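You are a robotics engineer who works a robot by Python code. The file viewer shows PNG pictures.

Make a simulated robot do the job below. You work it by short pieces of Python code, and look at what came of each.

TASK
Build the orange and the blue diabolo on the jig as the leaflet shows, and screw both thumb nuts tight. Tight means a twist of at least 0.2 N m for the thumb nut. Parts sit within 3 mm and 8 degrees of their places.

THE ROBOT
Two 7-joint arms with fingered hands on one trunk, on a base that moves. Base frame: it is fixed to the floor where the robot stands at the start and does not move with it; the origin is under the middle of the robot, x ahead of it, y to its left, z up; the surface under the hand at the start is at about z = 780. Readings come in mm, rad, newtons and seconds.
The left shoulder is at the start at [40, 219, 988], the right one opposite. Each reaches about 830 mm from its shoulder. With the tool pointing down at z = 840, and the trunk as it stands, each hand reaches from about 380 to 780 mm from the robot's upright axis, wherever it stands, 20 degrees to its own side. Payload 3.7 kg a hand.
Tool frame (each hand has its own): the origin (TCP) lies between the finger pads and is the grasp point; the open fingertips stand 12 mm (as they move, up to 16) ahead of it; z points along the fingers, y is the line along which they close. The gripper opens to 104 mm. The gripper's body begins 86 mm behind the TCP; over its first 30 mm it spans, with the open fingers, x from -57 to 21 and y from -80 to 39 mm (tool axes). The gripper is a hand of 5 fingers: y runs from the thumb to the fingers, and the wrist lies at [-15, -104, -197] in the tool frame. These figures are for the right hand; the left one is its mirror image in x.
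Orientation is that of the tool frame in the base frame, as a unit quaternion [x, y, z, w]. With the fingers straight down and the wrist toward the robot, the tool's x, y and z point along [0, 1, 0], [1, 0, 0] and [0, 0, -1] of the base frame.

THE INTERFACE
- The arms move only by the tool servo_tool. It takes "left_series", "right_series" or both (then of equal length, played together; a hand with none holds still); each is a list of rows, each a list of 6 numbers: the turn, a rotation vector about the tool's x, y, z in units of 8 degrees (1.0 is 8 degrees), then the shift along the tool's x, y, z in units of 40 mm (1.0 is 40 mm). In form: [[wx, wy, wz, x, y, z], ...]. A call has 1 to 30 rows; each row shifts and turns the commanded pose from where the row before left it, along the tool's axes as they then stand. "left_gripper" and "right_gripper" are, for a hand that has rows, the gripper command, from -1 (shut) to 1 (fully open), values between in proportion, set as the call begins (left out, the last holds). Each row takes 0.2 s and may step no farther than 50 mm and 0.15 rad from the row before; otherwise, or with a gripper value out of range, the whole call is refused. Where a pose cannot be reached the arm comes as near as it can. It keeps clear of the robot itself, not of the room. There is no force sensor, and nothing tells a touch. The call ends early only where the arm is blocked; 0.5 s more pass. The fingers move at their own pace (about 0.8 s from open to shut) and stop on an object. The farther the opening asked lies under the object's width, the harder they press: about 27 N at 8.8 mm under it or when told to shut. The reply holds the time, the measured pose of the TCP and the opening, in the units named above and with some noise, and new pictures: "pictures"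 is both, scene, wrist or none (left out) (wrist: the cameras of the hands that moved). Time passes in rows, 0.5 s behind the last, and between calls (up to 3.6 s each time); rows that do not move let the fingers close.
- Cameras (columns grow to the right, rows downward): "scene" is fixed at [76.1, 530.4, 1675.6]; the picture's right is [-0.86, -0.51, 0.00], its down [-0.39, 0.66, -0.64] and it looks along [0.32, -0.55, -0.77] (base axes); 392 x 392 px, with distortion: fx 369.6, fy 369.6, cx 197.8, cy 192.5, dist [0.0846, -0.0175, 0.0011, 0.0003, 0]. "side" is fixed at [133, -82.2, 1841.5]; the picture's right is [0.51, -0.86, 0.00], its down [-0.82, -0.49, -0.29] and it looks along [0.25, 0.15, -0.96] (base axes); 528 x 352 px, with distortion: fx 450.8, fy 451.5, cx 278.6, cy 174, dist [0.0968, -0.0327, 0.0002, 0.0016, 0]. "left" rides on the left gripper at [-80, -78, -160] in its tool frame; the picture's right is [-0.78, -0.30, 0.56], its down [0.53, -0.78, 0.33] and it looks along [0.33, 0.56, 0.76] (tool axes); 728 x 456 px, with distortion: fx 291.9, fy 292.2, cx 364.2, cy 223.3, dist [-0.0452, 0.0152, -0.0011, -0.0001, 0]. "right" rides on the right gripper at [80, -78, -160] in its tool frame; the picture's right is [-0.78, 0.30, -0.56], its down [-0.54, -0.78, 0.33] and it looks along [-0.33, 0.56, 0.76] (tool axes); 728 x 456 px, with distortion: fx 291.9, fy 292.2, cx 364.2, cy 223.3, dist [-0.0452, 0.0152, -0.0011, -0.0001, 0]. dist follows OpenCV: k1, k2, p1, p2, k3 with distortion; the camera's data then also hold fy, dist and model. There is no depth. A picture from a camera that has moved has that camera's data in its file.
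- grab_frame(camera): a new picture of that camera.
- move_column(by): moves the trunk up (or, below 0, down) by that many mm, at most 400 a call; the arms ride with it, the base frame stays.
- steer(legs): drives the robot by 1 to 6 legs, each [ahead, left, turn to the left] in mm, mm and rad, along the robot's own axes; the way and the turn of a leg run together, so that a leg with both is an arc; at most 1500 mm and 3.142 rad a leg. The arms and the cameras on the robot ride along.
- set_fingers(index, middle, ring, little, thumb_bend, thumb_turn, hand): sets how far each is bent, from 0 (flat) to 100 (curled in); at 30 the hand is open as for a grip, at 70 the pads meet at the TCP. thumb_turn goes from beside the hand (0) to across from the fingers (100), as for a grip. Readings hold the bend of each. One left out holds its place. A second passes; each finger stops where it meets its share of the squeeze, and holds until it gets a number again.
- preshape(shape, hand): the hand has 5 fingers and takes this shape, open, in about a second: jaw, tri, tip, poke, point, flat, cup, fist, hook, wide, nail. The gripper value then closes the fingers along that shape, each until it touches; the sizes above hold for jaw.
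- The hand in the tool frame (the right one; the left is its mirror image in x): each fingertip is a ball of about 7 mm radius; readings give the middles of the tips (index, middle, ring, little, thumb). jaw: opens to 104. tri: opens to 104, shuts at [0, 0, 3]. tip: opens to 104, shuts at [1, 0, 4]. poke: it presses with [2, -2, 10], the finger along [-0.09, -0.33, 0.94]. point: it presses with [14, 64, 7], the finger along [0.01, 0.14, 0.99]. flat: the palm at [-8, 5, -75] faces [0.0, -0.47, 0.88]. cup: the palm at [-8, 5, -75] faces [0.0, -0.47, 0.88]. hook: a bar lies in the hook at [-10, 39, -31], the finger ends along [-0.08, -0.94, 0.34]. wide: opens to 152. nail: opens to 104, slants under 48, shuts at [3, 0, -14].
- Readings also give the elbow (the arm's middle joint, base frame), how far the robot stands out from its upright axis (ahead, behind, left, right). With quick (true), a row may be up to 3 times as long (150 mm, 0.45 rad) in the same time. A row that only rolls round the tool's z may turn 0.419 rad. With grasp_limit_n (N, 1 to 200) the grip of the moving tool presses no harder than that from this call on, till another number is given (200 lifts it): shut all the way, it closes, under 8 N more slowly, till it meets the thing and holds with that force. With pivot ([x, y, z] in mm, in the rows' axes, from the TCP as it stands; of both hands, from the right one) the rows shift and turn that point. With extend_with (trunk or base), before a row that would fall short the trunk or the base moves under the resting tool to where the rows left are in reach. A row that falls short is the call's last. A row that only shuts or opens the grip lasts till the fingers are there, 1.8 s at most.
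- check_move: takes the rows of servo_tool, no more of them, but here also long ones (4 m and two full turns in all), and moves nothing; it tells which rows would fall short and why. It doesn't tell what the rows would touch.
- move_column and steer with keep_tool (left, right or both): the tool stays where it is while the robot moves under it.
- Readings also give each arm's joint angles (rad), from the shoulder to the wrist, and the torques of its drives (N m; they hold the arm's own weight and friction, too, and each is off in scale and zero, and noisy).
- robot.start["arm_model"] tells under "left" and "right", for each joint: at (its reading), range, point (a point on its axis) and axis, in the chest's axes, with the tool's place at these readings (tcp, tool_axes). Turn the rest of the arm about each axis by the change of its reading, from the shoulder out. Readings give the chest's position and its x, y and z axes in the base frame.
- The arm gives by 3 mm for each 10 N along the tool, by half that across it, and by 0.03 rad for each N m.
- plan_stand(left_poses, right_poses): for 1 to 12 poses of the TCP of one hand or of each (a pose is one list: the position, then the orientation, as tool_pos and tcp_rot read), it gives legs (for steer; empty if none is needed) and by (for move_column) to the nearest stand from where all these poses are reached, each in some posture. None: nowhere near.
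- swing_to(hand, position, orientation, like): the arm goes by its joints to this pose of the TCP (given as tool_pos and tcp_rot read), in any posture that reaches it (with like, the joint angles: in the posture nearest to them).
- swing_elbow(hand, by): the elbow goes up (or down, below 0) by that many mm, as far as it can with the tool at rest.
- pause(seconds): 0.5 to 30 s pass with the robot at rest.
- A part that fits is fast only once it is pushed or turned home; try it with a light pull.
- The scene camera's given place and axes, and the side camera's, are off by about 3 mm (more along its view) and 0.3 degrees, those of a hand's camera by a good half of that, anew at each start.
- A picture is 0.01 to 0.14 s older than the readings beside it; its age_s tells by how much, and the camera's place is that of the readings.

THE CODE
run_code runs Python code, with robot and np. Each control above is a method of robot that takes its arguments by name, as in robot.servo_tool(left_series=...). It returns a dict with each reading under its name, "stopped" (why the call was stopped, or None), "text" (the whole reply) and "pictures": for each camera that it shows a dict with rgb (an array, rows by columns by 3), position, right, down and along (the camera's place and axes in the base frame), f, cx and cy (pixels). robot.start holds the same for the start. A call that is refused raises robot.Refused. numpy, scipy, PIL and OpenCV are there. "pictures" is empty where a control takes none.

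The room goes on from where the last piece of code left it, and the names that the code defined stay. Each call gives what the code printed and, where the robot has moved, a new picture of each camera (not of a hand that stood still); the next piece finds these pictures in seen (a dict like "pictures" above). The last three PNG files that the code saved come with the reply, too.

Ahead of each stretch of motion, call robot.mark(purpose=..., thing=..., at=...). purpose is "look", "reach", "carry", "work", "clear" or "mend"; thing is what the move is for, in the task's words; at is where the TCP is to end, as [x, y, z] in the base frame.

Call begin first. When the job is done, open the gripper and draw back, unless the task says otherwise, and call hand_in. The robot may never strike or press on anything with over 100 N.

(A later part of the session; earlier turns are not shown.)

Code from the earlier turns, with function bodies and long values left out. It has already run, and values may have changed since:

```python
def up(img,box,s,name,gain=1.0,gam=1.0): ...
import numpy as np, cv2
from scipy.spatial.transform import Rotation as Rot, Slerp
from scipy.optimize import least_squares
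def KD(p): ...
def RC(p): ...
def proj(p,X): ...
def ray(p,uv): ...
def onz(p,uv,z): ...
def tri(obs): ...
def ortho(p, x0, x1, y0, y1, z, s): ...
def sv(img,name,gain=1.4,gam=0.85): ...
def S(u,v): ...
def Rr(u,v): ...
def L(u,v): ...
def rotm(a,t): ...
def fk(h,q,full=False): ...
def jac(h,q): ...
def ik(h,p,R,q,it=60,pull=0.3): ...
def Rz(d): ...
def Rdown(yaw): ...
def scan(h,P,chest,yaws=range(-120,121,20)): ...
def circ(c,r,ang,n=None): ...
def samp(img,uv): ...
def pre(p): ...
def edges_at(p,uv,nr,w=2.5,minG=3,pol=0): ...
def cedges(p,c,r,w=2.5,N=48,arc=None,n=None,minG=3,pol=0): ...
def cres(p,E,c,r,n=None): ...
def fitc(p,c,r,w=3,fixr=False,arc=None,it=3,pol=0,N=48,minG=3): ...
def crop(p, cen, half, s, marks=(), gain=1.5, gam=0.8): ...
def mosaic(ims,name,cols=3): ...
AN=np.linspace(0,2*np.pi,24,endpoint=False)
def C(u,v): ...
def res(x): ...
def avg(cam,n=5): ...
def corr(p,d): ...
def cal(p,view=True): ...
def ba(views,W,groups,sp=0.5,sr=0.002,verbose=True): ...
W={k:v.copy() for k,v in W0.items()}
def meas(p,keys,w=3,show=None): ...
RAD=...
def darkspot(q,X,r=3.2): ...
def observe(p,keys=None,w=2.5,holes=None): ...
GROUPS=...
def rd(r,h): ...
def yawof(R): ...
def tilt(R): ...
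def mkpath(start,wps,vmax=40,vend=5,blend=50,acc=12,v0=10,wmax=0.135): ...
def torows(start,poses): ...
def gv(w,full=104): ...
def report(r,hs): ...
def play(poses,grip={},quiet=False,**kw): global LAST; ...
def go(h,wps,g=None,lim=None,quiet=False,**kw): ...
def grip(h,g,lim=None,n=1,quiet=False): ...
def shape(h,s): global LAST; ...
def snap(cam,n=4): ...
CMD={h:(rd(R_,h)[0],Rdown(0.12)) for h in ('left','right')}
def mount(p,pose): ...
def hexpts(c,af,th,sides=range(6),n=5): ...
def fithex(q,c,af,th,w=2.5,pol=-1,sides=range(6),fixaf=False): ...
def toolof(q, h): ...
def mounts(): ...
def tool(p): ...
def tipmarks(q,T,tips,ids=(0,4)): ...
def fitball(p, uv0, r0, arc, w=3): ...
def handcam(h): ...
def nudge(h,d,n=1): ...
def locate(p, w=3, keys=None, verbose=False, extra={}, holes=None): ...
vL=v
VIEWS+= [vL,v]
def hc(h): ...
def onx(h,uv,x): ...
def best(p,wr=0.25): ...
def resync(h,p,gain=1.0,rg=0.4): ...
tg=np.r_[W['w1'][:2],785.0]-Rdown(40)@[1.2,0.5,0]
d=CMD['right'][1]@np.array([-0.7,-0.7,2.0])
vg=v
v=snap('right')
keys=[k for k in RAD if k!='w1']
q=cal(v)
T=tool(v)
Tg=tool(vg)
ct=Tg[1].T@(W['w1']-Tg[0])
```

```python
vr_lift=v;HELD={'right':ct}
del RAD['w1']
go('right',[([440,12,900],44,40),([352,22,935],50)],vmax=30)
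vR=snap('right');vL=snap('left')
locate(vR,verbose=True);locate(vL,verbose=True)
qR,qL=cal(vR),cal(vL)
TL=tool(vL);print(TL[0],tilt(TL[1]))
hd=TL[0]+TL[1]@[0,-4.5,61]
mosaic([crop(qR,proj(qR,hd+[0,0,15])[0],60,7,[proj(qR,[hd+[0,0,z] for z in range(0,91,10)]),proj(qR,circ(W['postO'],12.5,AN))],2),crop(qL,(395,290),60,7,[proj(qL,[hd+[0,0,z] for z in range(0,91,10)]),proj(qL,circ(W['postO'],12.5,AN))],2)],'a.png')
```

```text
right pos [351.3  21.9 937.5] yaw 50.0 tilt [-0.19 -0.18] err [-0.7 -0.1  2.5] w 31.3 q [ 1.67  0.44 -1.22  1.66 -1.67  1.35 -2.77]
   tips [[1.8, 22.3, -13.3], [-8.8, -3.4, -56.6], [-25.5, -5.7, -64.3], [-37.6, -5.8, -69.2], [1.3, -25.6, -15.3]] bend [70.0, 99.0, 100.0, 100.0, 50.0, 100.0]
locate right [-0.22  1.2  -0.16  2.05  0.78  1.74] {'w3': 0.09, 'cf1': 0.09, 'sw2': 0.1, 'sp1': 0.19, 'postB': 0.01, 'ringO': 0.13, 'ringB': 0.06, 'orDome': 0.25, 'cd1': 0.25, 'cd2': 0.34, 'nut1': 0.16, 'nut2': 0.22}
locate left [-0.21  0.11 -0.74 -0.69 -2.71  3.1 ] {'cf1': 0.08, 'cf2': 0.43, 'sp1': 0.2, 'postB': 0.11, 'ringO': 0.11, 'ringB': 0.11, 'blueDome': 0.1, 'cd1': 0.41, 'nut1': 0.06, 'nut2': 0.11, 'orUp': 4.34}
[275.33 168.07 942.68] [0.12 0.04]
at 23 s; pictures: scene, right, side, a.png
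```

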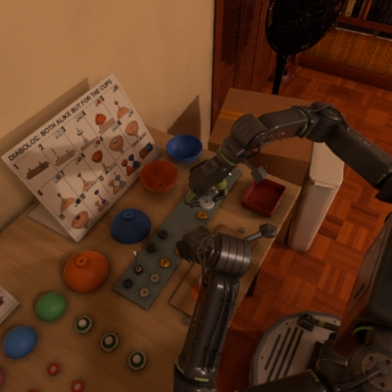

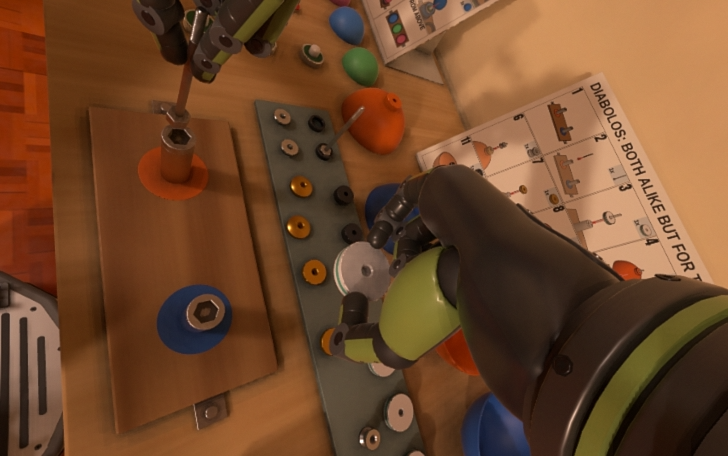

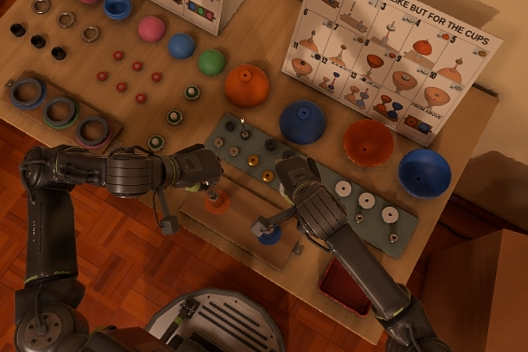

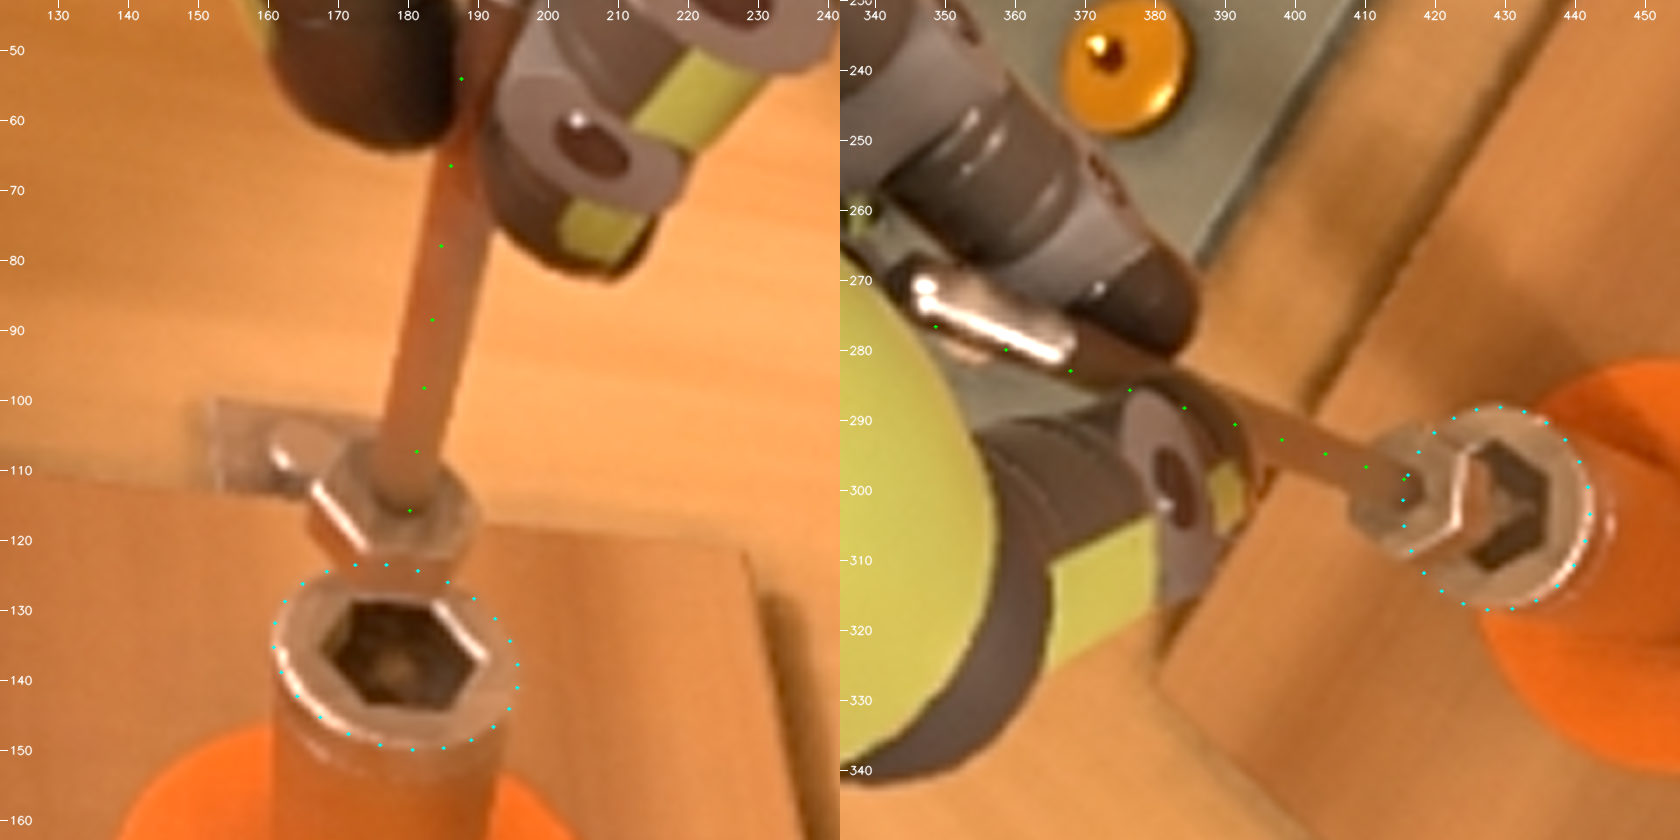

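```python
lib7='''
def axv(t): 
    a=np.array([np.tan(np.radians(t[0])),np.tan(np.radians(t[1])),1.]);return a/np.linalg.norm(a)
def silh(q,c,a,r,ss,side):
    P=np.array(c)+np.outer(ss,a);n=np.cross(a,P-q['position']);n/=np.linalg.norm(n,axis=1)[:,None]
    return P+side*r*n
def sedges(q,c,a,r,ss,side,w=2,minG=2.5):
    uv=proj(q,silh(q,c,a,r,ss,side));t=proj(q,silh(q,c,a,r,ss+.01,side))-uv;t/=np.linalg.norm(t,axis=1)[:,None];nr=np.c_[t[:,1],-t[:,0]]
    nr*=np.sign(((uv-proj(q,silh(q,c,a,0,ss,side)))*nr).sum(1))[:,None]
    e,ok,gm=edges_at(q,uv,nr,w,minG)
    return e[ok],ss[ok],nr[ok],side
def sres(q,E,c,a,r):
    e,ss,nr,side=E
    if len(e)==0: return np.zeros(0)
    return ((proj(q,silh(q,c,a,r,ss,side))-e)*nr).sum(1)
def frame(a):
    return Rot.align_vectors([a],[[0,0,1]])[0].as_matrix()
def hex3(x,sides,af=14.,dz=0):
    P,T=hexpts([0,0,dz],af,x[5],sides);F=frame(axv(x[3:5]));return x[:3]+P@F.T,T@F.T
def fitbolt(x,spec,w=2.5,prior=None,af=14.):
    x=np.array(x,float)
    for it in range(4):
        Es=[];Hs=[]
        for q,rng,sides in spec:
            for a,b in rng:
                for sd in(-1,1): Es.append((q,sedges(q,x[:3],axv(x[3:5]),3,np.arange(a,b,1.5),sd,w if it==0 else 1.3)))
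            if len(sides):
                P,T=hex3(x,sides,af);uv=proj(q,P);t=proj(q,P+T*.01)-uv;t/=np.linalg.norm(t,axis=1)[:,None];nr=np.c_[t[:,1],-t[:,0]];nr*=np.sign(((uv-proj(q,x[:3]))*nr).sum(1))[:,None]
                e,ok,gm=edges_at(q,uv,nr,w if it==0 else 1.3,2.5);Hs.append((q,sides,e,nr,ok))
        def f(y):
            o=[sres(q,E,y[:3],axv(y[3:5]),y[6]) for q,E in Es]+[((proj(q,hex3(y,s,af)[0])-e)*nr).sum(1)[ok] for q,s,e,nr,ok in Hs]+[[(y[6]-3)*2]]
            if prior is not None: o.append((y[:6]-prior[0])/np.array(prior[1])*0.3)
            return np.concatenate(o)
        o=least_squares(f,np.r_[x,3],loss='soft_l1',f_scale=.2);x=o.x[:6]
    return x,o.x[6],np.median(abs(o.fun))
def boltmarks(q,x,af=14.):
    a=axv(x[3:5]);ss=np.arange(0,91,6.)
    return [proj(q,np.r_[silh(q,x[:3],a,3,ss,1),silh(q,x[:3],a,3,ss,-1),circ(x[:3]+90*a,3,AN[::2],a)]),proj(q,hex3(x,range(6),af)[0])]
'''
open('lib7.py','w').write(lib7); exec(lib7)
HOLES=['nut1','nut2']
for p in (vR,vL): p['obs'].pop('orUp',None)
vR['obs']['postO']=np.r_[proj(qR,fithex(qR,W['postO'],14.4,0,pol=1)[0])[0],0.12]
VIEWS+=[vR,vL];sd=ba(VIEWS,W,GROUPS);qR,qL=cal(vR),cal(vL)
Xh,e=tri([(qR,np.array([179.3,114.3])),(qL,np.array([415.3,299.5]))]);print(Xh,e)
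x,r_,m=fitbolt(np.r_[Xh,3,-1,0],[(qR,[(8,42)],[]),(qL,[(14,34)],[])],prior=(np.r_[Xh,0,0,0],[.5,.5,.3,9,9,9]));print(x,r_,m)
print(W['postO'])
ims=[]
for q in (qR,qL): ims.append(crop(q,proj(q,x[:3]+[0,0,30])[0],55,8,boltmarks(q,x),2))
mosaic(ims,'a.png')
ims=[]
for q in (qR,qL):
    im=ortho(q,x[0]-15,x[0]+15,x[1]-15,x[1]+15,x[2],20);im=np.ascontiguousarray((np.clip(im/255*2,0,1)*255).astype(np.uint8))
    for P in hexpts([0,0,0],14,0)[0]: cv2.circle(im,(int(300-P[1]*20),int(300-P[0]*20)),2,(0,255,0),-1)
    ims.append(im)
mosaic(ims,'b.png')
```

```text
side [ 0.37  0.13 -3.02  0.65  1.77  1.41] sd [1.54 1.52 1.25 1.45 1.45 1.22]
scene [ 1.37 -2.01 -1.94  2.47 -1.2   1.69] sd [1.46 1.48 1.29 1.41 1.42 1.49]
left [-2.15 -0.88  1.21  1.85 -0.84 -0.68] sd [0.44 0.48 0.86 1.39 1.27 1.23]
right [ 0.28  1.9  -0.36 -0.76  0.43 -0.51] sd [0.48 0.5  0.88 1.41 1.35 1.27]
6 left 10 med 0.10 [-0.64  0.22 -0.04 -0.63 -0.85  1.23] {}
7 left 9 med 0.07 [-0.49  0.37  0.03 -0.08 -1.42 -1.17] {}
8 left 11 med 0.07 [-0.18 -0.22  0.06  0.09 -0.6  -1.92] {}
9 right 6 med 0.06 [-0.1   0.2  -0.22 -0.4  -0.3  -0.12] {}
10 right 13 med 0.11 [-0.13  0.58  0.01  0.84  0.62  1.04] {}
11 left 10 med 0.10 [-0.13  0.02 -0.57 -0.81 -2.74  2.56] {}
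[270.93 171.11 882.43] [-0.02  0.02 -0.03 -0.  ]
[270.37 171.06 882.44   3.01  -1.2    0.  ] 2.793959843945166 0.1114070579545457
[272.15 170.45 853.99]
at 23 s; pictures: a.png, b.png
```

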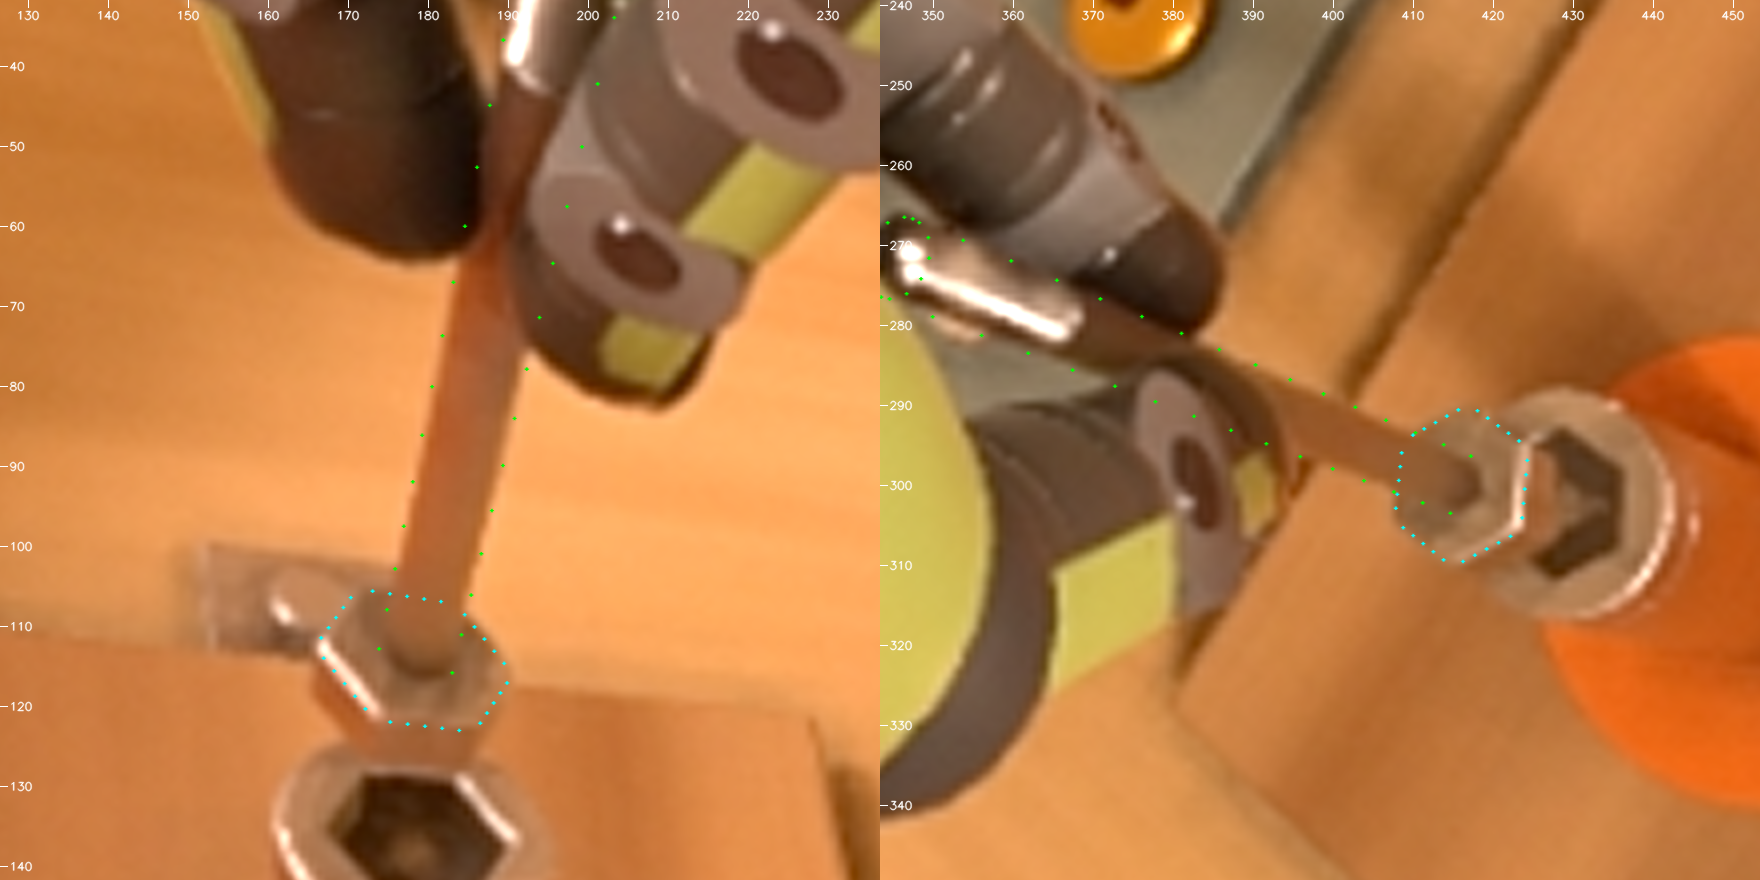

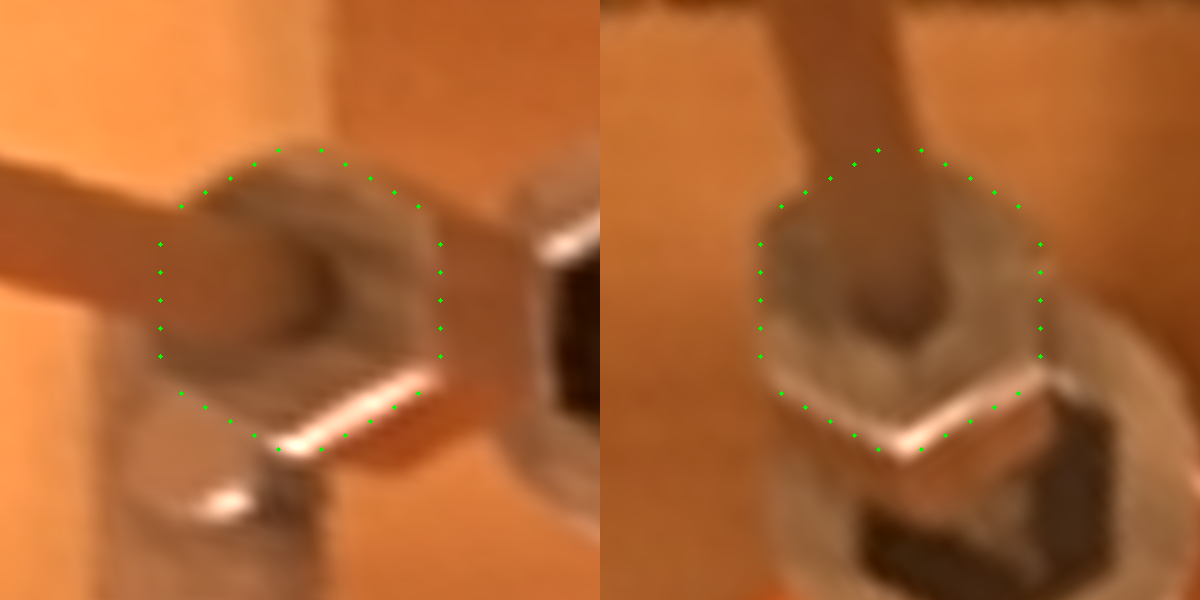

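```python
robot.mark(purpose='carry',thing='axle bolt into the orange post',at=[273,168,914])
def retarget(h,vw,c,a,cnew,anew=(0,0,1),dyaw=0):
    # rigid move of the hand that takes point c / axis a of the held part to cnew / anew
    Rd=Rz(dyaw)@Rot.align_vectors([np.array(anew,float)],[a])[0].as_matrix()
    p,R=CMD[h];T=tool(vw)
    return p+(np.array(cnew)+Rd@(T[0]-c))-T[0],Rd@R
c=np.array([270.6,171.1,882.4]);a=axv(x[3:5])
p1,R1=retarget('left',vL,c,a,np.r_[W['postO'][:2],W['postO'][2]+6+4])
go('left',[(p1+[0,0,9],R1,6),(p1,R1)],vmax=8,vend=3,v0=4)
def both(keys=None):
    vR=snap('right');vL=snap('left');locate(vR,keys=keys);locate(vL,keys=keys);return vL,vR,cal(vL),cal(vR)
keys=[k for k in RAD if k!='postO']
vL,vR,qL,qR=both(keys);print(tool(vL)[0],tilt(tool(vL)[1]),len(vL['obs']),len(vR['obs']))
x0=np.r_[W['postO'][:2],W['postO'][2]+10,0,0,0]
x,r_,m=fitbolt(x0,[(qR,[(8,42)],[]),(qL,[(14,34)],[])],prior=(x0,[2,2,.5,9,9,9]));print(x,r_,m,W['postO'])
mosaic([crop(q,proj(q,x[:3]+[0,0,20])[0],45,9,boltmarks(q,x)+[proj(q,circ(W['postO'],12.5,AN))],2) for q in (qR,qL)],'a.png')
```

```text
left pos [273.1 166.8 924.7] yaw -30.3 tilt [ 2.96 -1.47] err [-0.16 -1.93  0.77] w 0.0 q [ 1.29  0.84 -0.72  2.23  1.32 -1.67  0.67]
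   tips [[-1.3, 5.2, 3.8], [9.1, -4.0, -53.8], [25.1, -5.4, -61.4], [36.3, -7.7, -66.6], [-0.3, -11.2, 3.2]] bend [67.0, 97.0, 99.0, 100.0, 68.0, 100.0]
[273.33 167.23 924.29] [ 2.95 -1.46] 12 11
[270.91 168.78 863.99   0.45   0.36   0.  ] 2.760033310644355 0.08232380830774118 [272.15 170.45 853.99]
at 24 s; pictures: scene, left, side, a.png
```

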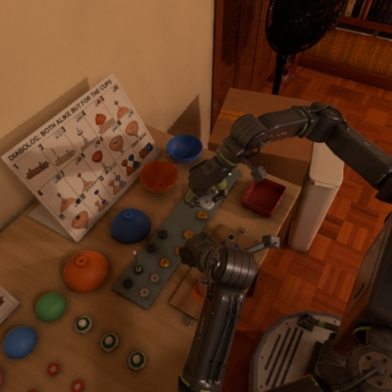

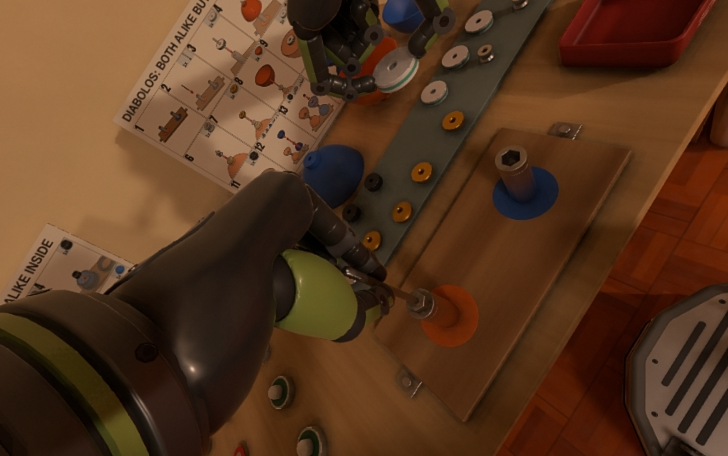

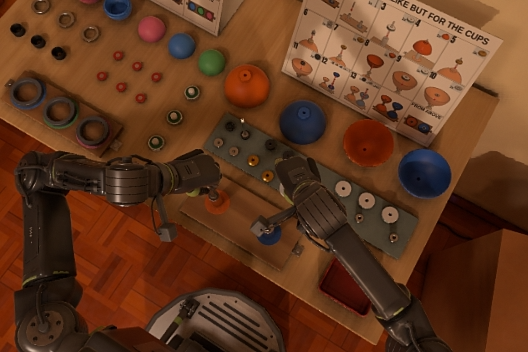

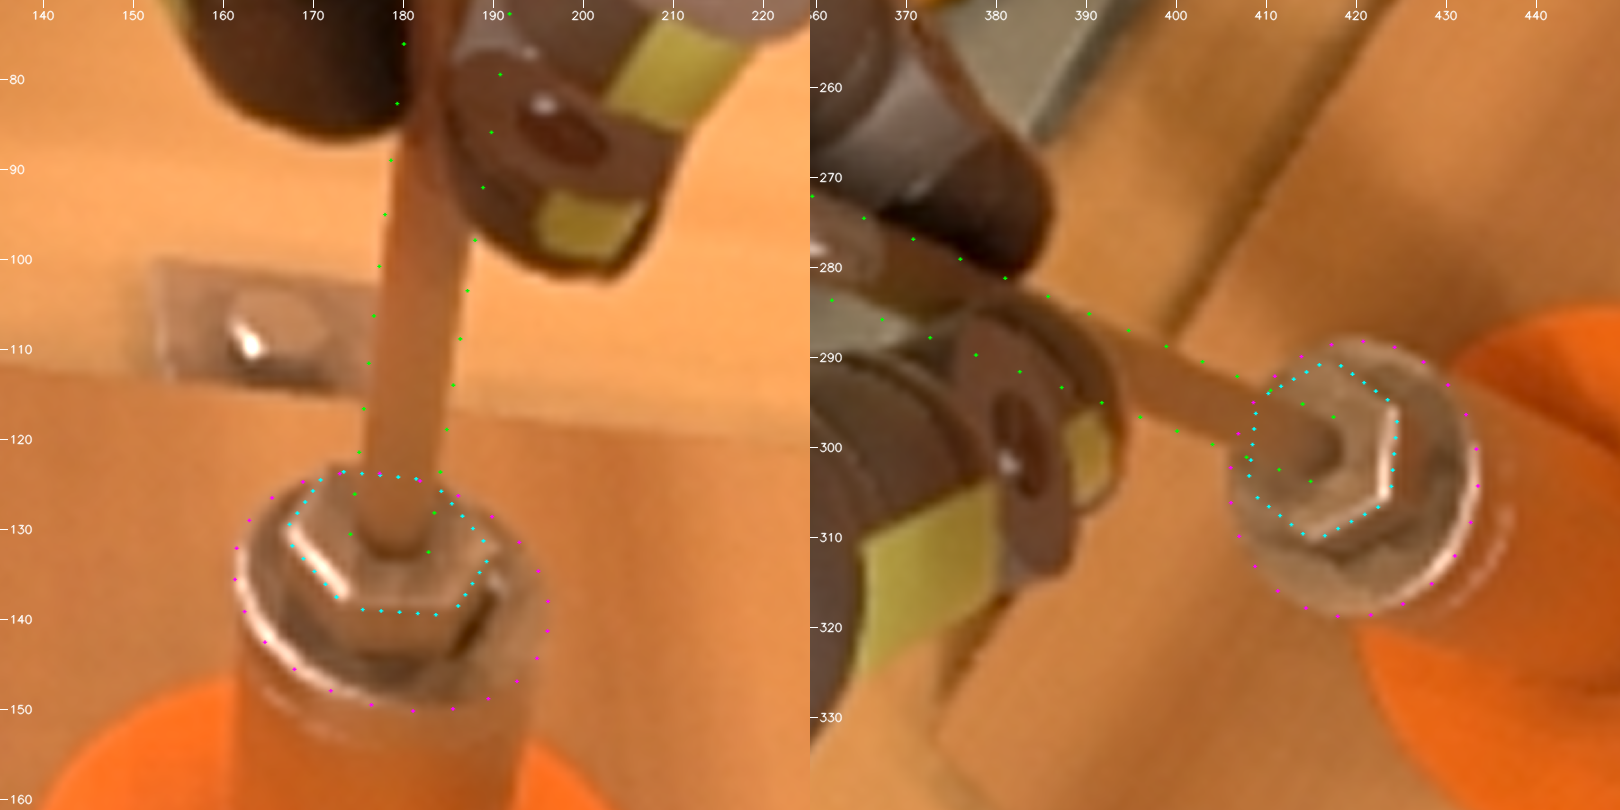

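```python
play({'left':nudge('left',[1.15,1.55,-2.5],2)})
vL,vR,qL,qR=both(keys);print(tool(vL)[0],tilt(tool(vL)[1]),len(vL['obs']),len(vR['obs']))
x0=np.r_[W['postO'][:2],W['postO'][2]+7.8,0,0,0]
x,r_,m=fitbolt(x0,[(qR,[(8,42)],[]),(qL,[(14,34)],[])],prior=(x0,[2,2,.5,9,9,9]));print(x,r_,m,W['postO'])
mosaic([crop(q,proj(q,x[:3]+[0,0,10])[0],30,10,boltmarks(q,x)+[proj(q,circ(W['postO'],12.5,AN))],2) for q in (qR,qL)],'a.png')
```

```text
left pos [273.6 169.1 922.5] yaw -30.3 tilt [ 2.9  -1.37] err [-0.81 -1.18  1.07] w 0.0 q [ 1.29  0.85 -0.72  2.23  1.32 -1.67  0.67]
   tips [[-1.3, 5.2, 3.8], [9.1, -4.0, -53.8], [25.1, -5.4, -61.4], [36.3, -7.7, -66.6], [-0.3, -11.2, 3.2]] bend [67.0, 97.0, 99.0, 100.0, 68.0, 100.0]
[274.21 169.14 922.83] [ 2.95 -1.41] 10 13
[272.09 170.91 861.79   0.39   0.11   0.  ] 2.7562367147828124 0.09188585138148796 [272.15 170.45 853.99]
at 25 s; pictures: scene, side, a.png
```

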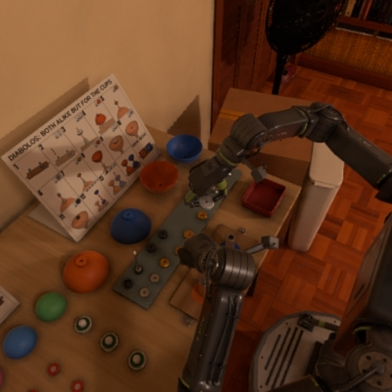

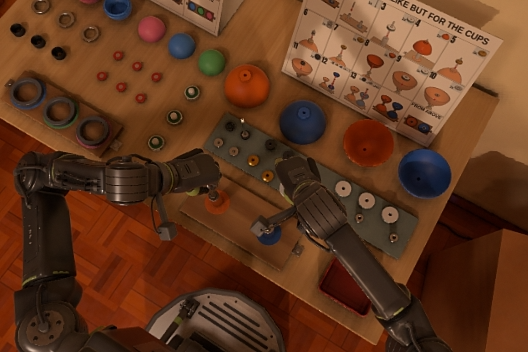

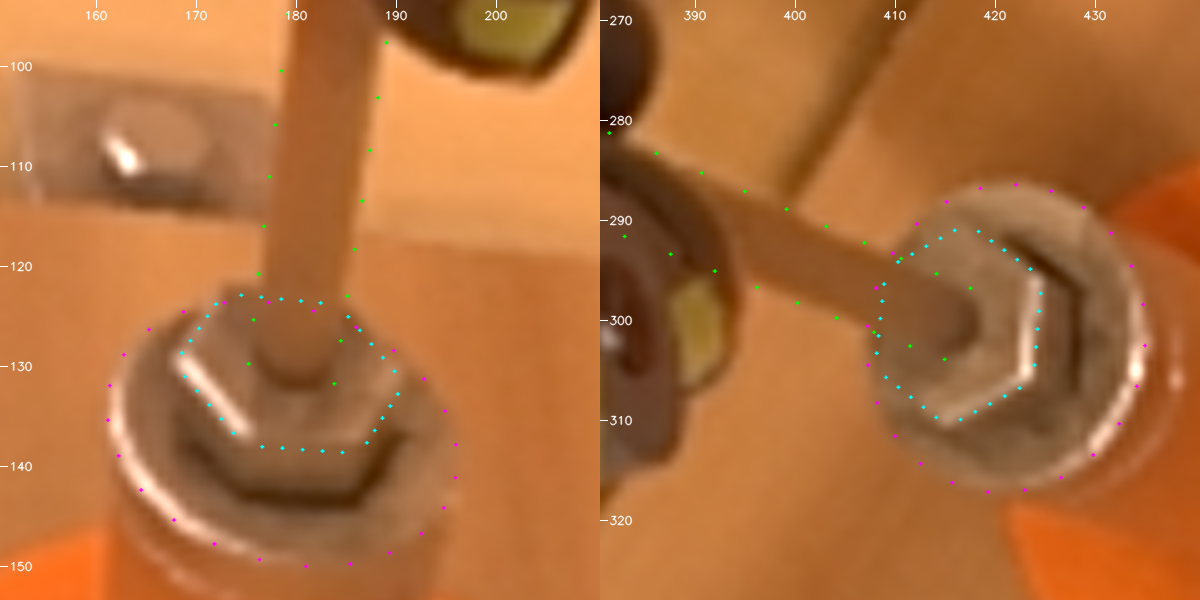

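```python
play({'left':nudge('left',[0,-0.3,-10],5)})
vL,vR,qL,qR=both(keys);print(tool(vL)[0],tilt(tool(vL)[1]),len(vL['obs']),len(vR['obs']))
x0=np.r_[W['postO'][:2],W['postO'][2],0,0,0]
x,r_,m=fitbolt(x0,[(qR,[(8,42)],[]),(qL,[(14,34)],[])],prior=(x0,[2,2,.5,9,9,9]));print(x,r_,m,W['postO'])
mosaic([crop(q,proj(q,x[:3]+[0,0,10])[0],30,10,boltmarks(q,x)+[proj(q,circ(W['postO'],12.5,AN))],2) for q in (qR,qL)],'a.png')
```

```text
left pos [274.2 169.2 914.8] yaw -30.4 tilt [ 3.01 -1.57] err [-0.21 -0.78  3.37] w 0.0 q [ 1.26  0.86 -0.72  2.24  1.3  -1.65  0.66]
   tips [[-1.3, 5.2, 3.8], [9.1, -4.0, -53.8], [25.1, -5.4, -61.4], [36.3, -7.7, -66.6], [-0.3, -11.2, 3.2]] bend [67.0, 97.0, 99.0, 100.0, 68.0, 100.0]
[273.91 169.65 914.07] [ 3.02 -1.5 ] 9 12
[272.21 170.72 853.99   0.03   0.05   0.  ] 2.755382302524936 0.12396328030492468 [272.15 170.45 853.99]
at 26 s; pictures: scene, left, side, a.png
```

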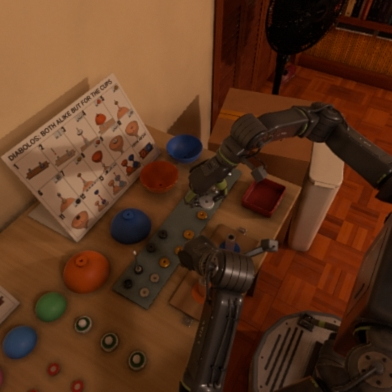

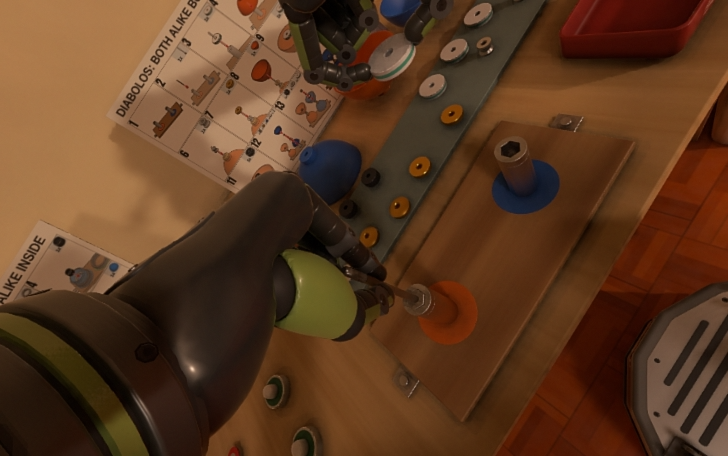

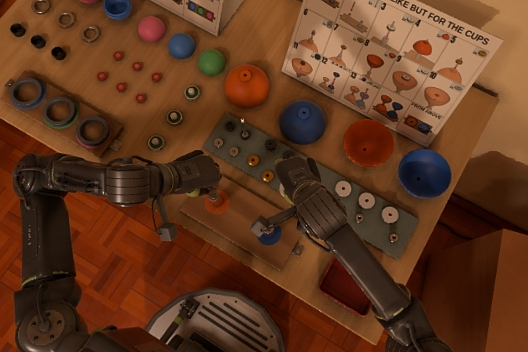

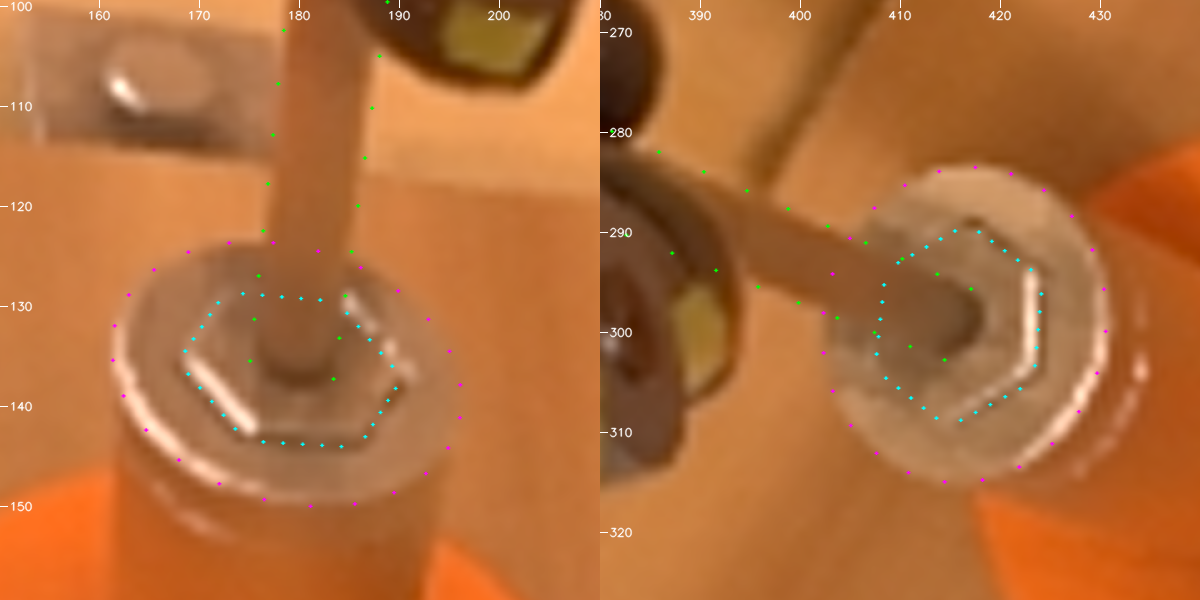

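```python
ims=[]
for p in (VIEWS[7],VIEWS[9],vr_lift,vg):
    q=cal(p);c=W['blueDome']
    ims.append(crop(q,proj(q,c-[0,0,8])[0],26,9,[proj(q,circ(c-[0,0,d],14,AN)) for d in (0,6,9,12)],2.2))
for p in (VIEWS[7],VIEWS[9]):
    q=cal(p);c=W['blueDome']
    ims.append(crop(q,proj(q,c-[0,0,40])[0],65,3.6,[proj(q,circ(np.r_[c[:2],781],58,AN))],2.2))
mosaic(ims,'a.png',3)
# rim circles
for k,z in (('blueDome',781.5),('orDome',781.5),('orUp',841),('blUp',841)):
    obs=[]
    for i,p in enumerate(VIEWS[:12]):
        q=cal(p);c=np.r_[W[k][:2],z];uv=proj(q,circ(c,58,AN))
        if uv.min()<0 or uv[:,0].max()>p['rgb'].shape[1] or uv[:,1].max()>p['rgb'].shape[0]: continue
        f=fitc(q,c,58,3,N=90)
        if f and f[2]<.2: print(k,i,p['cam'],f)
print({k:W[k] for k in('blueDome','orDome','orUp','blUp')})
```

```text
blueDome 0 side (array([559.49,  98.34, 781.5 ]), np.float64(60.51034460984373), np.float64(0.19967026976182922), 90)
blueDome 2 left (array([558.69,  98.54, 781.5 ]), np.float64(60.01877813201501), np.float64(0.14329844682879672), 67)
blueDome 4 left (array([557.97,  98.86, 781.5 ]), np.float64(59.703058160995695), np.float64(0.10501972695610469), 67)
blueDome 5 right (array([558.59,  98.17, 781.5 ]), np.float64(60.01850836145938), np.float64(0.1886333425278079), 68)
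blueDome 6 left (array([558.25,  98.42, 781.5 ]), np.float64(59.85301119241824), np.float64(0.15026478098537097), 66)
blueDome 7 left (array([557.75,  98.88, 781.5 ]), np.float64(59.55693001326909), np.float64(0.09697307930097518), 57)
blueDome 8 left (array([557.51,  98.68, 781.5 ]), np.float64(59.906801354630694), np.float64(0.18813874037264636), 62)
blueDome 9 right (array([556.81,  98.08, 781.5 ]), np.float64(58.93360763946392), np.float64(0.10391219173365149), 61)
blueDome 11 left (array([558.15,  99.2 , 781.5 ]), np.float64(60.29730146124196), np.float64(0.19086032832300032), 63)
orDome 9 right (array([569.4 , 271.53, 781.5 ]), np.float64(59.7989008660548), np.float64(0.1846199482708039), 48)
{'blueDome': array([558.55,  98.25, 841.68]), 'orDome': array([570.84, 273.28, 841.68]), 'orUp': array([567.92, -70.61, 794.88]), 'blUp': array([ 566.37, -215.18,  794.88])}
at 26 s; pictures: a.png
```

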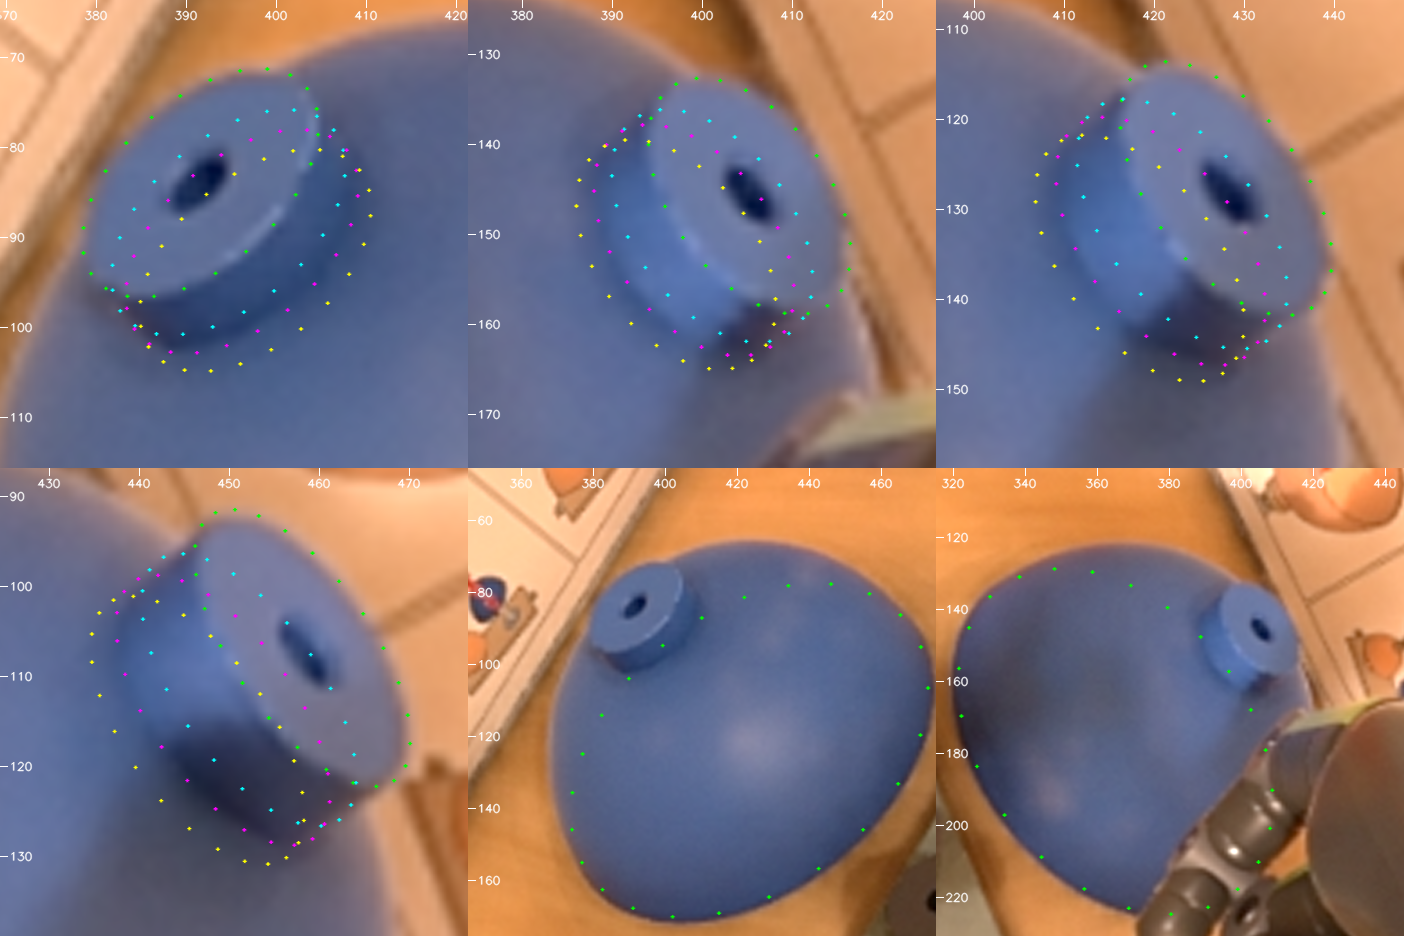

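```python
robot.mark(purpose='clear',thing='axle bolt in the orange post',at=[274,170,975])
p0,Rl=CMD['left'];CMD['left']=(p0+[-.4,-.5,1.0],Rl);p0=CMD['left'][0]
ps=[(p0,Rl)]*2+mkpath((p0,Rl),[(p0+[0,0,80],-30,25),(np.r_[W['orDome'][:2],940],-20,70),(np.r_[W['orDome'][:2],872],-20)],vmax=40)
play({'left':ps[:6]},{'left':gv(46)},quiet=True) if False else None
robot.mark(purpose='reach',thing='orange cup, dome up',at=[571,273,843])
play({'left':ps},{'left':gv(46)})
vR=snap('right');locate(vR,keys=keys);qR=cal(vR)
v=snap('left');locate(v,verbose=True);q=cal(v);T=tool(v);print(T[0],tilt(T[1]),T[1].T@(W['orDome']-T[0]))
xb=np.r_[W['postO'],0,0,0]
mosaic([crop(qR,proj(qR,xb[:3]+[0,0,45])[0],70,6,boltmarks(qR,xb),2),crop(q,(385,285),70,6,tipmarks(q,T,v['tips'])+[proj(q,circ(W['orDome'],14,AN))],1.6)],'a.png')
```

```text
left pos [571.5 275.1 870.8] yaw -20.0 tilt [-0.28 -0.2 ] err [ 0.66  1.82 -1.2 ] w 45.0 q [ 1.5   0.42 -0.89  0.7   1.12 -1.29 -0.18]
   tips [[0.4, 29.9, 3.9], [9.2, -3.6, -47.4], [25.1, -7.1, -55.9], [35.8, -7.8, -61.7], [0.4, -30.9, 2.5]] bend [52.0, 93.0, 95.0, 96.0, 53.0, 100.0]
[570.44 273.75 871.18] [-0.25 -0.11] [-0.21  0.64 29.5 ]
at 31 s; pictures: scene, left, side, a.png
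```

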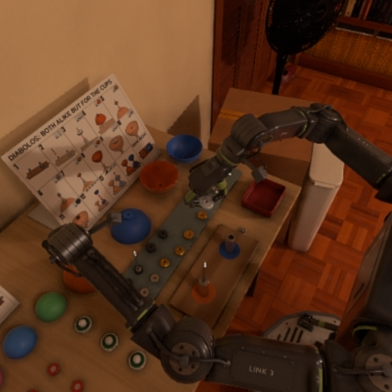

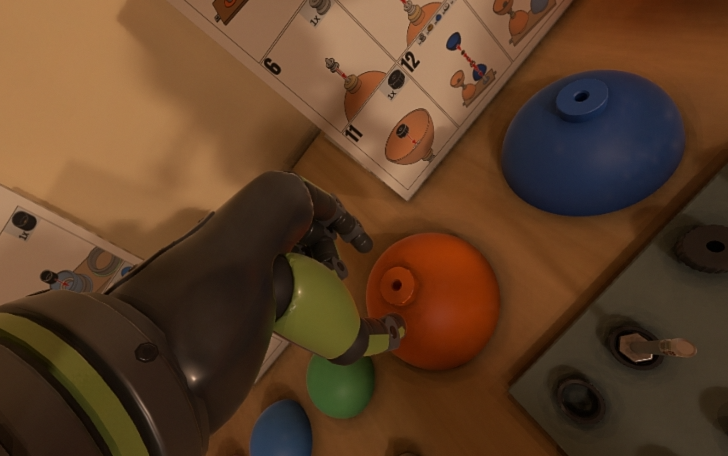

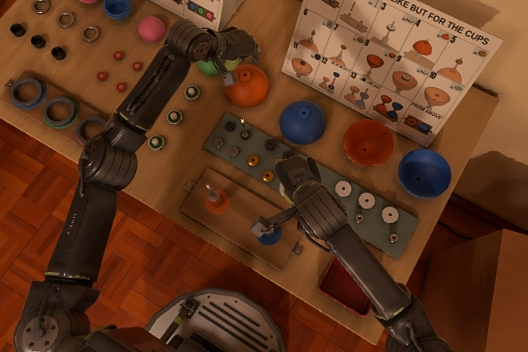

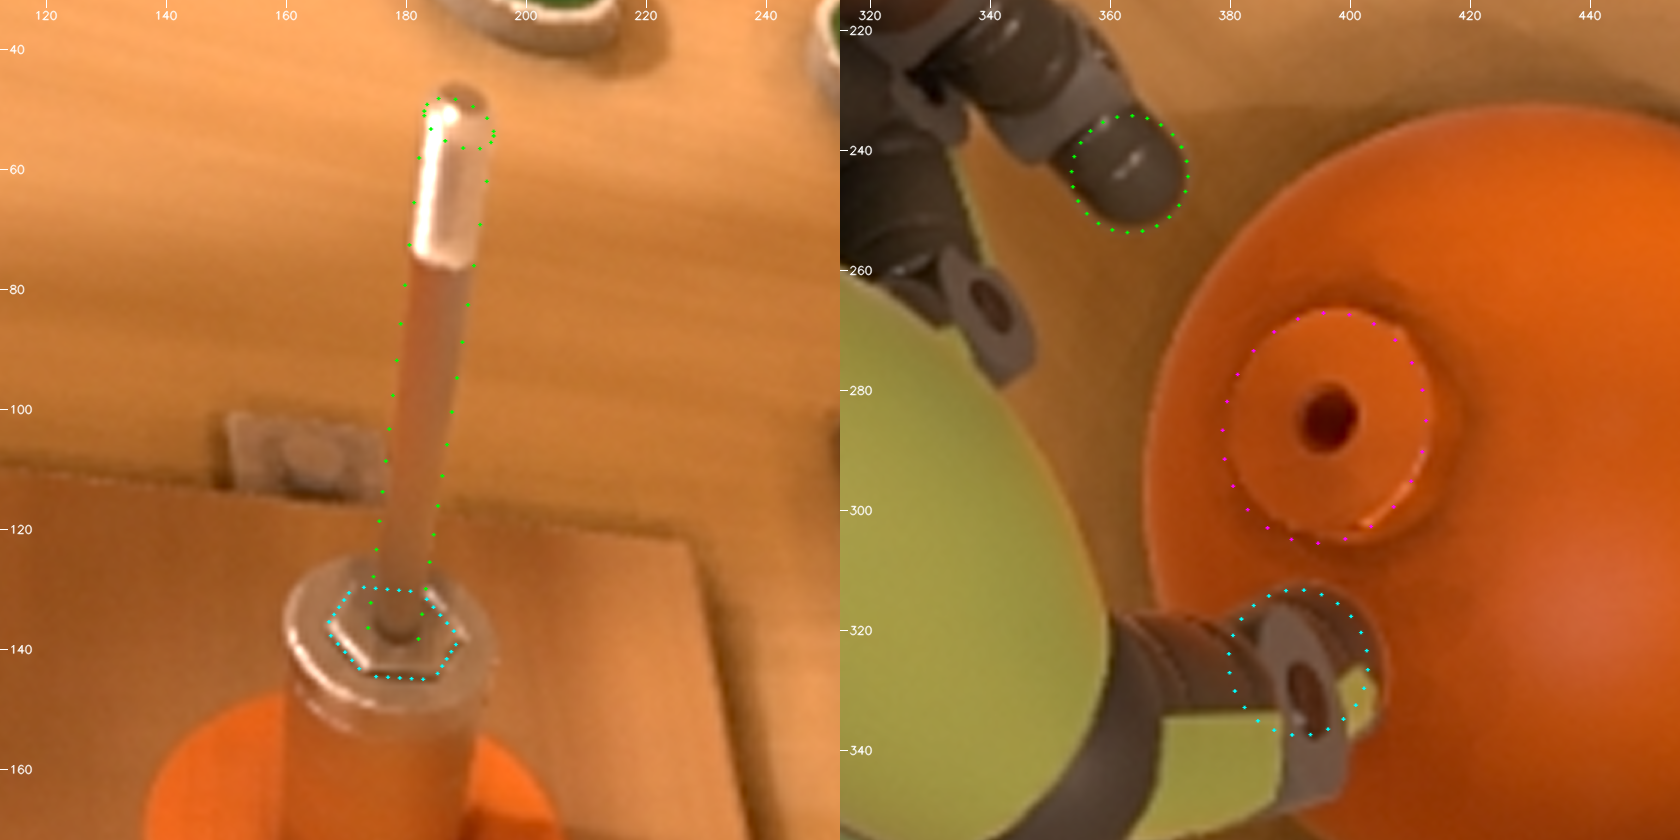

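```python
vbolt=vR
resync('left',v,0.8,0.3)
tg=np.r_[W['orDome'][:2],842.5]-Rdown(-20)@[-0.2,-0.6,0]
go('left',[(tg,-20)],vmax=14,vend=3)
v=snap('left');locate(v,verbose=True);q=cal(v);T=tool(v);f=fitc(q,W['orDome'],14);print(f,T[0],tilt(T[1]),T[1].T@(f[0]-T[0]))
mosaic([crop(q,(385,285),60,6,tipmarks(q,T,v['tips'])+[proj(q,circ(f[0],14,AN))],1.6)],'a.png')
```

```text
left pos [570.6 274.1 839.5] yaw -20.0 tilt [-0.28 -0.2 ] err [-0.87  0.83 -3.  ] w 45.0 q [ 1.44  0.43 -0.88  0.74  1.11 -1.24 -0.17]
   tips [[0.4, 29.9, 3.9], [9.2, -3.6, -47.4], [25.1, -7.1, -55.9], [35.8, -7.8, -61.7], [0.4, -30.9, 2.5]] bend [52.0, 93.0, 95.0, 96.0, 53.0, 100.0]
locate left [ 0.24  0.4   0.03 -0.99  0.55  1.09] {'blueDome': 0.01}
(array([570.97, 272.05, 841.68]), np.float64(13.854358047083858), np.float64(0.18058187623039218), 46) [571.35 273.42 839.9 ] [-0.3  -0.11] [-1.42  0.1  -1.77]
at 32 s; pictures: scene, left, side, a.png
```

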